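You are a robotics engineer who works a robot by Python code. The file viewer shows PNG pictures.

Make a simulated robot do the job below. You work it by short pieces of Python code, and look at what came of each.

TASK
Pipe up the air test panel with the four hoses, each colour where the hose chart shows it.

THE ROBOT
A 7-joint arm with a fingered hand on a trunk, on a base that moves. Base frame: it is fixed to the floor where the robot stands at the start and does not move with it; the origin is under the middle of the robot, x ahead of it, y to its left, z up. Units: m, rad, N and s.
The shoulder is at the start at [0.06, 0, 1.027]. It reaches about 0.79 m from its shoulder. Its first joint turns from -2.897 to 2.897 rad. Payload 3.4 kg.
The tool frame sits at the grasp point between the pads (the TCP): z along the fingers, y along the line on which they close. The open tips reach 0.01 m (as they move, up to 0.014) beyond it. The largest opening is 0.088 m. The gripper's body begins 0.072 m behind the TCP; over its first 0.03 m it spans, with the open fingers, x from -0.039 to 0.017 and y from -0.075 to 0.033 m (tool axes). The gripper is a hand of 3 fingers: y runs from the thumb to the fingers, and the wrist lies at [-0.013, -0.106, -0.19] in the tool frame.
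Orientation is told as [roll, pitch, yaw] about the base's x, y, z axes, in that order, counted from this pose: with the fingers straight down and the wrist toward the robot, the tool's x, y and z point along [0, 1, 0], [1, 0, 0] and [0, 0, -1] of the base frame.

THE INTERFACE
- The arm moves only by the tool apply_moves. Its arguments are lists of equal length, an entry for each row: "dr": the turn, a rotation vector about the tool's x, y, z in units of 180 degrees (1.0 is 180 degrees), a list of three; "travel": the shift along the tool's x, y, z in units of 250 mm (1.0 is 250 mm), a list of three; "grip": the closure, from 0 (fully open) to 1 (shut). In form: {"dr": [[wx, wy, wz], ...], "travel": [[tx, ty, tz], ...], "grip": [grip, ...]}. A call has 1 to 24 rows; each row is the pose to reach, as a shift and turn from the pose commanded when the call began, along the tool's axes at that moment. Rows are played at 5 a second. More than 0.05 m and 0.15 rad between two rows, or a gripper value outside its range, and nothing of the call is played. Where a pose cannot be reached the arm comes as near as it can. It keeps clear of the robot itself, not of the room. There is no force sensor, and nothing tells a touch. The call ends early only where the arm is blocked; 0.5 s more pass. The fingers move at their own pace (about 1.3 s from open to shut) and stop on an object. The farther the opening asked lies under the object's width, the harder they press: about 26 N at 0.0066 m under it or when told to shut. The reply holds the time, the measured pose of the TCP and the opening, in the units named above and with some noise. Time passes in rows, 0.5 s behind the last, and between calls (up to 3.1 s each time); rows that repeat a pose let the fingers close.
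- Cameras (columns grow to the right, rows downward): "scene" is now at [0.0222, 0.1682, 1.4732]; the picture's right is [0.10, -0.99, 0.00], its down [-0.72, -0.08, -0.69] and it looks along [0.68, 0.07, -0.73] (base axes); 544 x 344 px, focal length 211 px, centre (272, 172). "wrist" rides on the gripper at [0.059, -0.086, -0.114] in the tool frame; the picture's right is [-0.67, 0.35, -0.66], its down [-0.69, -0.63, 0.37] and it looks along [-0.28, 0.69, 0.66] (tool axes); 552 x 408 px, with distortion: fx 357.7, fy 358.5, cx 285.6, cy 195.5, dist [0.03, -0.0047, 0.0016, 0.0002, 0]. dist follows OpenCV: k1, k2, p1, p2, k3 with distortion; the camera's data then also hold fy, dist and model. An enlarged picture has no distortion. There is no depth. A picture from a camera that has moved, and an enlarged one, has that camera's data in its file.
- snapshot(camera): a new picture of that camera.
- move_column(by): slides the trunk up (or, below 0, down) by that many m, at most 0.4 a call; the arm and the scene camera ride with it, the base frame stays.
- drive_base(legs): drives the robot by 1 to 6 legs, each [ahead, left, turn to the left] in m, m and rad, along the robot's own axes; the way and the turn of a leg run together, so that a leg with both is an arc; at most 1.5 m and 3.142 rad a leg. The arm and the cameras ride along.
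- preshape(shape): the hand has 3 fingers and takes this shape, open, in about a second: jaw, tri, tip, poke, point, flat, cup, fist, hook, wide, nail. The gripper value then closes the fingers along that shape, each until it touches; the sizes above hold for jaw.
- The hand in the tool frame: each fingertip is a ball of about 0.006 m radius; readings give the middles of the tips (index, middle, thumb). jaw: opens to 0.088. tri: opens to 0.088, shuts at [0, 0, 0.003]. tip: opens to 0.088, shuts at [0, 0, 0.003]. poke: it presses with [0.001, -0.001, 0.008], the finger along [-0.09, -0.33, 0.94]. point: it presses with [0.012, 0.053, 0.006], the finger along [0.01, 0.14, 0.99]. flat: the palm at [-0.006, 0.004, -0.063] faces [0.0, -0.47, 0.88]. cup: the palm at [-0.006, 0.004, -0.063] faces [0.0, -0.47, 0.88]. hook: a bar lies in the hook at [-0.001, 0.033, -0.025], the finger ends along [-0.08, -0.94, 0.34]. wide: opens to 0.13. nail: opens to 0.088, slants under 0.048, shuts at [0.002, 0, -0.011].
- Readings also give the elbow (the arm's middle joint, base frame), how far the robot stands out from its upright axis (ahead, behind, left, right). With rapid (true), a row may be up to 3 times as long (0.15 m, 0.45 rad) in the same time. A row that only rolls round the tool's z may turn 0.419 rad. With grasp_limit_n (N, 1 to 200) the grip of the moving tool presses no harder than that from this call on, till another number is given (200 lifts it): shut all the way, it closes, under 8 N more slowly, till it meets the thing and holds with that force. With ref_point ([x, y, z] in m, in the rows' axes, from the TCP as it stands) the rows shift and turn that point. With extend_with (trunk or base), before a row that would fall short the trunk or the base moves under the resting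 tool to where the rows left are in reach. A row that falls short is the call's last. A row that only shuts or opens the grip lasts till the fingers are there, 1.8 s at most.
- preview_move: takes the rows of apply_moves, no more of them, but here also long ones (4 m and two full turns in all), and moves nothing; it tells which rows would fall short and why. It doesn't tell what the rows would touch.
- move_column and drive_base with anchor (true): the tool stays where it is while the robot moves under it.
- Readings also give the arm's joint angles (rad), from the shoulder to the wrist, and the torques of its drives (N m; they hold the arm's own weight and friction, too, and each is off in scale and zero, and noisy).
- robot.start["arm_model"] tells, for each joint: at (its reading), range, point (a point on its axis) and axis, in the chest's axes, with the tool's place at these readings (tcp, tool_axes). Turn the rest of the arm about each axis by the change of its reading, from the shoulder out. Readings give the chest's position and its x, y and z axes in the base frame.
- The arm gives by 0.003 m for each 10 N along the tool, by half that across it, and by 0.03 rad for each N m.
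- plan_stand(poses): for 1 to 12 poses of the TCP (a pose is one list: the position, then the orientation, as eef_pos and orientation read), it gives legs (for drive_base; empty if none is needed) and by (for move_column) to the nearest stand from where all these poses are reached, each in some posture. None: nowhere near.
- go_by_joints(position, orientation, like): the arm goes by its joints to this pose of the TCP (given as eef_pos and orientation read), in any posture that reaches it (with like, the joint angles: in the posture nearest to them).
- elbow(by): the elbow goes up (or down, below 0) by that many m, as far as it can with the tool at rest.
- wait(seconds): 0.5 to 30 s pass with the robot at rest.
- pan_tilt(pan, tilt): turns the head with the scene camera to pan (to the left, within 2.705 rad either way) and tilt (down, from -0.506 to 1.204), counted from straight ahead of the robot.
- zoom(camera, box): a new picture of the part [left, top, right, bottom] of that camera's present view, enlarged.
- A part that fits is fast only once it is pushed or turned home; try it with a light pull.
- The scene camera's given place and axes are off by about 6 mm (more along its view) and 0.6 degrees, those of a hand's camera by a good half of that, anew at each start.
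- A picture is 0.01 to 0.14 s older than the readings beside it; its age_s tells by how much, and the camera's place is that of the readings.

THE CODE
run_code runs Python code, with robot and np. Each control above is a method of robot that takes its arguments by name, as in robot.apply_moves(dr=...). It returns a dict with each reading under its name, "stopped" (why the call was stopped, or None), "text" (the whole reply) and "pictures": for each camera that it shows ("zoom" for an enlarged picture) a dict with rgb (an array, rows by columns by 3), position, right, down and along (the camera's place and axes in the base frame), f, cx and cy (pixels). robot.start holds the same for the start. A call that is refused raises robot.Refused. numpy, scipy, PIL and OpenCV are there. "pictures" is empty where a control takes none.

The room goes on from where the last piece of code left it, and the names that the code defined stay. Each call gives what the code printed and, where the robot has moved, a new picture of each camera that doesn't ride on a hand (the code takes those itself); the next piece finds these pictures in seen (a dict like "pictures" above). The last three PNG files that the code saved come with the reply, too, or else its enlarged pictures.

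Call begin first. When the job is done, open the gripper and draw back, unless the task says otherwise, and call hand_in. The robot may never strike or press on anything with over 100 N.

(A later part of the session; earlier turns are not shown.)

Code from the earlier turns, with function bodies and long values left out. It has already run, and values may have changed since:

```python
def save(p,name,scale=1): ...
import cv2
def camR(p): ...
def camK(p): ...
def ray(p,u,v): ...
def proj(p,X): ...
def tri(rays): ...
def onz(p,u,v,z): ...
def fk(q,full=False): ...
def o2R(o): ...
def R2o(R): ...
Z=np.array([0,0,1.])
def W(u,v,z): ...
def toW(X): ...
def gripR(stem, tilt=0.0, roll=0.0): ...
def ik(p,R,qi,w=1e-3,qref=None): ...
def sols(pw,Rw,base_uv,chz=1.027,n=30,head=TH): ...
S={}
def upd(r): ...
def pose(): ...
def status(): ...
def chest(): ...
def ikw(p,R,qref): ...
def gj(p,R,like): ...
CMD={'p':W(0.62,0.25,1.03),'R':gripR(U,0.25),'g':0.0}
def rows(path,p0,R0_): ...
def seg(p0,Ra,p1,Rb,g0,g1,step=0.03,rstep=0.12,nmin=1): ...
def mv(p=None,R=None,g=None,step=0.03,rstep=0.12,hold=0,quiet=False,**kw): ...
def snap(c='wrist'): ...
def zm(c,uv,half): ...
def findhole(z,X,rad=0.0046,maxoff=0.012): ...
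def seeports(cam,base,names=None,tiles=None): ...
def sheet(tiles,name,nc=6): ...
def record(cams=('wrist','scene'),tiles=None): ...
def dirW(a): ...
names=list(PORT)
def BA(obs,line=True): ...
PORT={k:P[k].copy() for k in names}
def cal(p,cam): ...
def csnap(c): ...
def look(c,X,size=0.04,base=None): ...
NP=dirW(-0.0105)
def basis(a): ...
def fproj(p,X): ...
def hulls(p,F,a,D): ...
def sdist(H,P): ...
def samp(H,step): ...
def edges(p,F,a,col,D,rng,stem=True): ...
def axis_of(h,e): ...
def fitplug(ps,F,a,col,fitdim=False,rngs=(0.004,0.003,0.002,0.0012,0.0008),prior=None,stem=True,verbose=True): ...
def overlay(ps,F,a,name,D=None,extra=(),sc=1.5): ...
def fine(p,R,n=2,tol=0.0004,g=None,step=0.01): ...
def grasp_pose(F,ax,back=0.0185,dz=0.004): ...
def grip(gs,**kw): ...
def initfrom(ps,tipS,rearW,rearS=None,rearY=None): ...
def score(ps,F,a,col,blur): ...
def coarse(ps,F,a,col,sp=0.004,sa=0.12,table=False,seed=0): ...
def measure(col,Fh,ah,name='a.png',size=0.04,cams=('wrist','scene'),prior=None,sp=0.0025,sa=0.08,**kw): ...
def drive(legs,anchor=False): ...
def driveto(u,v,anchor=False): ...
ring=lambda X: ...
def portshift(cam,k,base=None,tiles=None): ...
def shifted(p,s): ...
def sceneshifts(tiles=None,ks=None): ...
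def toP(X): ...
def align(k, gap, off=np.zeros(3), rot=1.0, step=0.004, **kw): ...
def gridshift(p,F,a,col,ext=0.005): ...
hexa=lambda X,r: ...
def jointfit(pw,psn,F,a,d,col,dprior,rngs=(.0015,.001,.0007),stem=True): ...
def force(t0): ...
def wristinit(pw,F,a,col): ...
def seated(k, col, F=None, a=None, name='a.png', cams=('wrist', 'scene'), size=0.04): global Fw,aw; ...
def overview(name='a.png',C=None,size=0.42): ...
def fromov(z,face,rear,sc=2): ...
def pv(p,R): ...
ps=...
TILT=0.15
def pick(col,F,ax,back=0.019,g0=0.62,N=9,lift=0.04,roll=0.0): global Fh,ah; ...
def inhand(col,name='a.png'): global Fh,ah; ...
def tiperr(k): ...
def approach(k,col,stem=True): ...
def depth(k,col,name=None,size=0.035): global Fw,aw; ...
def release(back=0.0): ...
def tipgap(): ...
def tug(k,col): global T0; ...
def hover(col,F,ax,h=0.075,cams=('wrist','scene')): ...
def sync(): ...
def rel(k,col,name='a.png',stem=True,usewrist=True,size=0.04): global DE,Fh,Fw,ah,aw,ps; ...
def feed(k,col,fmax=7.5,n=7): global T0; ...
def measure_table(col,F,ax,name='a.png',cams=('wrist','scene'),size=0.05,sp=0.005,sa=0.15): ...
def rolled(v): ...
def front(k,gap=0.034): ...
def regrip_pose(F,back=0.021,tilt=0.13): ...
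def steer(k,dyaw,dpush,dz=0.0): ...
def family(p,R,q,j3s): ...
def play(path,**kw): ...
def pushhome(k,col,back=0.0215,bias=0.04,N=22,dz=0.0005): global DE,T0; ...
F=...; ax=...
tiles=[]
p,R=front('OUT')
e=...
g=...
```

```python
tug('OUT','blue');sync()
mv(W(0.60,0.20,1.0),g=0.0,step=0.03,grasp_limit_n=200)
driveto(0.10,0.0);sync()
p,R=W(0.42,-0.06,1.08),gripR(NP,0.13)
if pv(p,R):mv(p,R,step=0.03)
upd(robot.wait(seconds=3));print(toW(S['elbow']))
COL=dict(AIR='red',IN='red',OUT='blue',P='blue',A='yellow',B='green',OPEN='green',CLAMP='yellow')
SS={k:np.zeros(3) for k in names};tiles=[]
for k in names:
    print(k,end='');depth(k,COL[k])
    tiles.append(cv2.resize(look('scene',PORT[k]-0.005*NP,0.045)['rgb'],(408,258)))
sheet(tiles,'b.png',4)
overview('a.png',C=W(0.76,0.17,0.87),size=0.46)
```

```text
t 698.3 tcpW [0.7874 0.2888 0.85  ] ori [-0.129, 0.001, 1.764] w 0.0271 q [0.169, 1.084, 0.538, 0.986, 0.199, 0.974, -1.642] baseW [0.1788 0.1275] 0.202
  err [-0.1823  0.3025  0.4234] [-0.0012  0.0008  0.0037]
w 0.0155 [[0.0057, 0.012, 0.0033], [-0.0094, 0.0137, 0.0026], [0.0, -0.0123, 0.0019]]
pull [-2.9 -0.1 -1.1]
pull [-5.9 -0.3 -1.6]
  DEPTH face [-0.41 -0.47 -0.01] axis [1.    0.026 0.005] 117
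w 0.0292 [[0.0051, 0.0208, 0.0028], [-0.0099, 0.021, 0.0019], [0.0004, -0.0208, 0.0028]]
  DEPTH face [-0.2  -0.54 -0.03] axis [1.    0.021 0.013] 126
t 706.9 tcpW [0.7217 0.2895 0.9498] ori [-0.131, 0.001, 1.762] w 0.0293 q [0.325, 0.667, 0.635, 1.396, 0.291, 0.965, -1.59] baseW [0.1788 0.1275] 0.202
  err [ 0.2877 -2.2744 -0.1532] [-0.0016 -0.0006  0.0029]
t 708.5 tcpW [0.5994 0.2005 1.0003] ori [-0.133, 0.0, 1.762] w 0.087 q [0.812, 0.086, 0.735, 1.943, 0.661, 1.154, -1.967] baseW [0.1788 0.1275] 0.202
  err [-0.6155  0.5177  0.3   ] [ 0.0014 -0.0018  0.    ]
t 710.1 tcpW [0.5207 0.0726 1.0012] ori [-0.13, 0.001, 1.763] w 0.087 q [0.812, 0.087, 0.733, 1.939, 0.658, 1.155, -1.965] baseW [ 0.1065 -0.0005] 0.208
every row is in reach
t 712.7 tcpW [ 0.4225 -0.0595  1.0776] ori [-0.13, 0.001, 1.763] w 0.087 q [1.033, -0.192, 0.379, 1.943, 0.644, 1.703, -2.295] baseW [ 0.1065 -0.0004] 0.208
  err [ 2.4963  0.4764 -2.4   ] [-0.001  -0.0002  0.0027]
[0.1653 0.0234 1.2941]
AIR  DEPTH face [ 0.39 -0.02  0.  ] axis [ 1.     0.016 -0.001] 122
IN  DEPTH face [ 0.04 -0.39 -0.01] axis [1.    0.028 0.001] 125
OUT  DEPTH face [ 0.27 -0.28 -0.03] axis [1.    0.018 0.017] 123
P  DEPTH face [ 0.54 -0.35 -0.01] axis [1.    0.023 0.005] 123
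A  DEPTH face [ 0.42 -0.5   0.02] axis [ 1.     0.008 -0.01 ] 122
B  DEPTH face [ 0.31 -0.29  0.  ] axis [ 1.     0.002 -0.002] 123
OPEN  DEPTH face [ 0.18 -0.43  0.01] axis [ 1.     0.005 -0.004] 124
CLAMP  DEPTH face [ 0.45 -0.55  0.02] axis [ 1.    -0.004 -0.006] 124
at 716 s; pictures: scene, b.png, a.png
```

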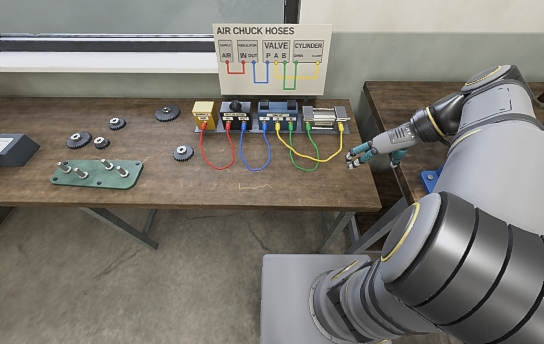

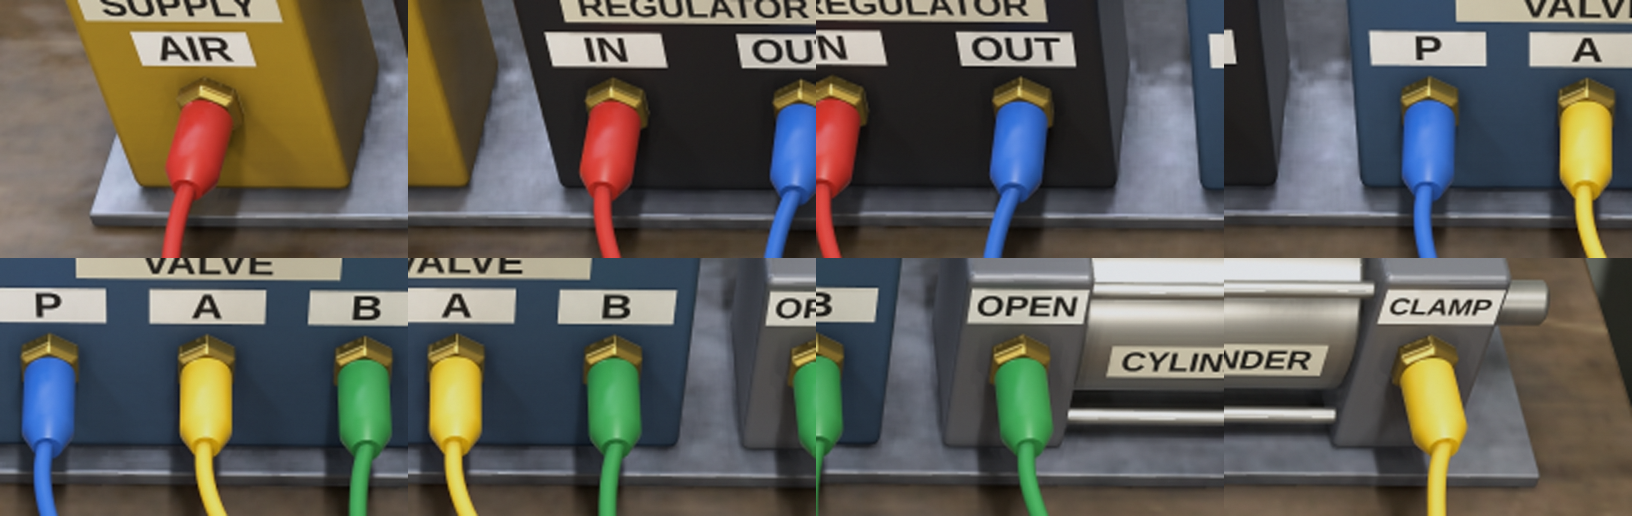

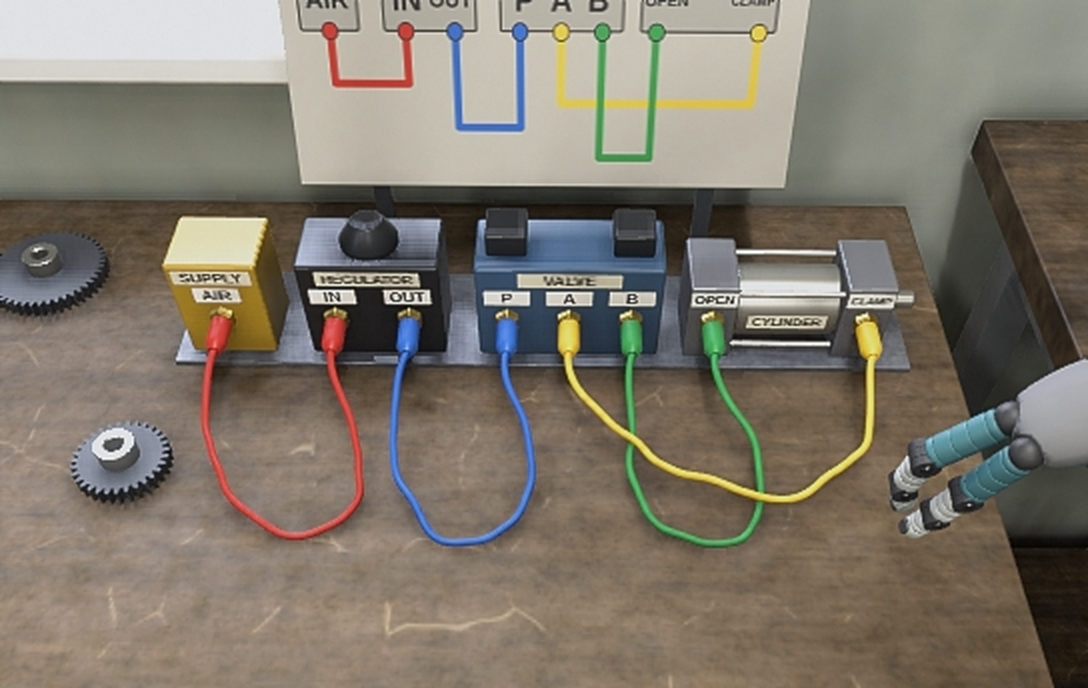

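Request:
hand_in()

```text
Handed in.
```

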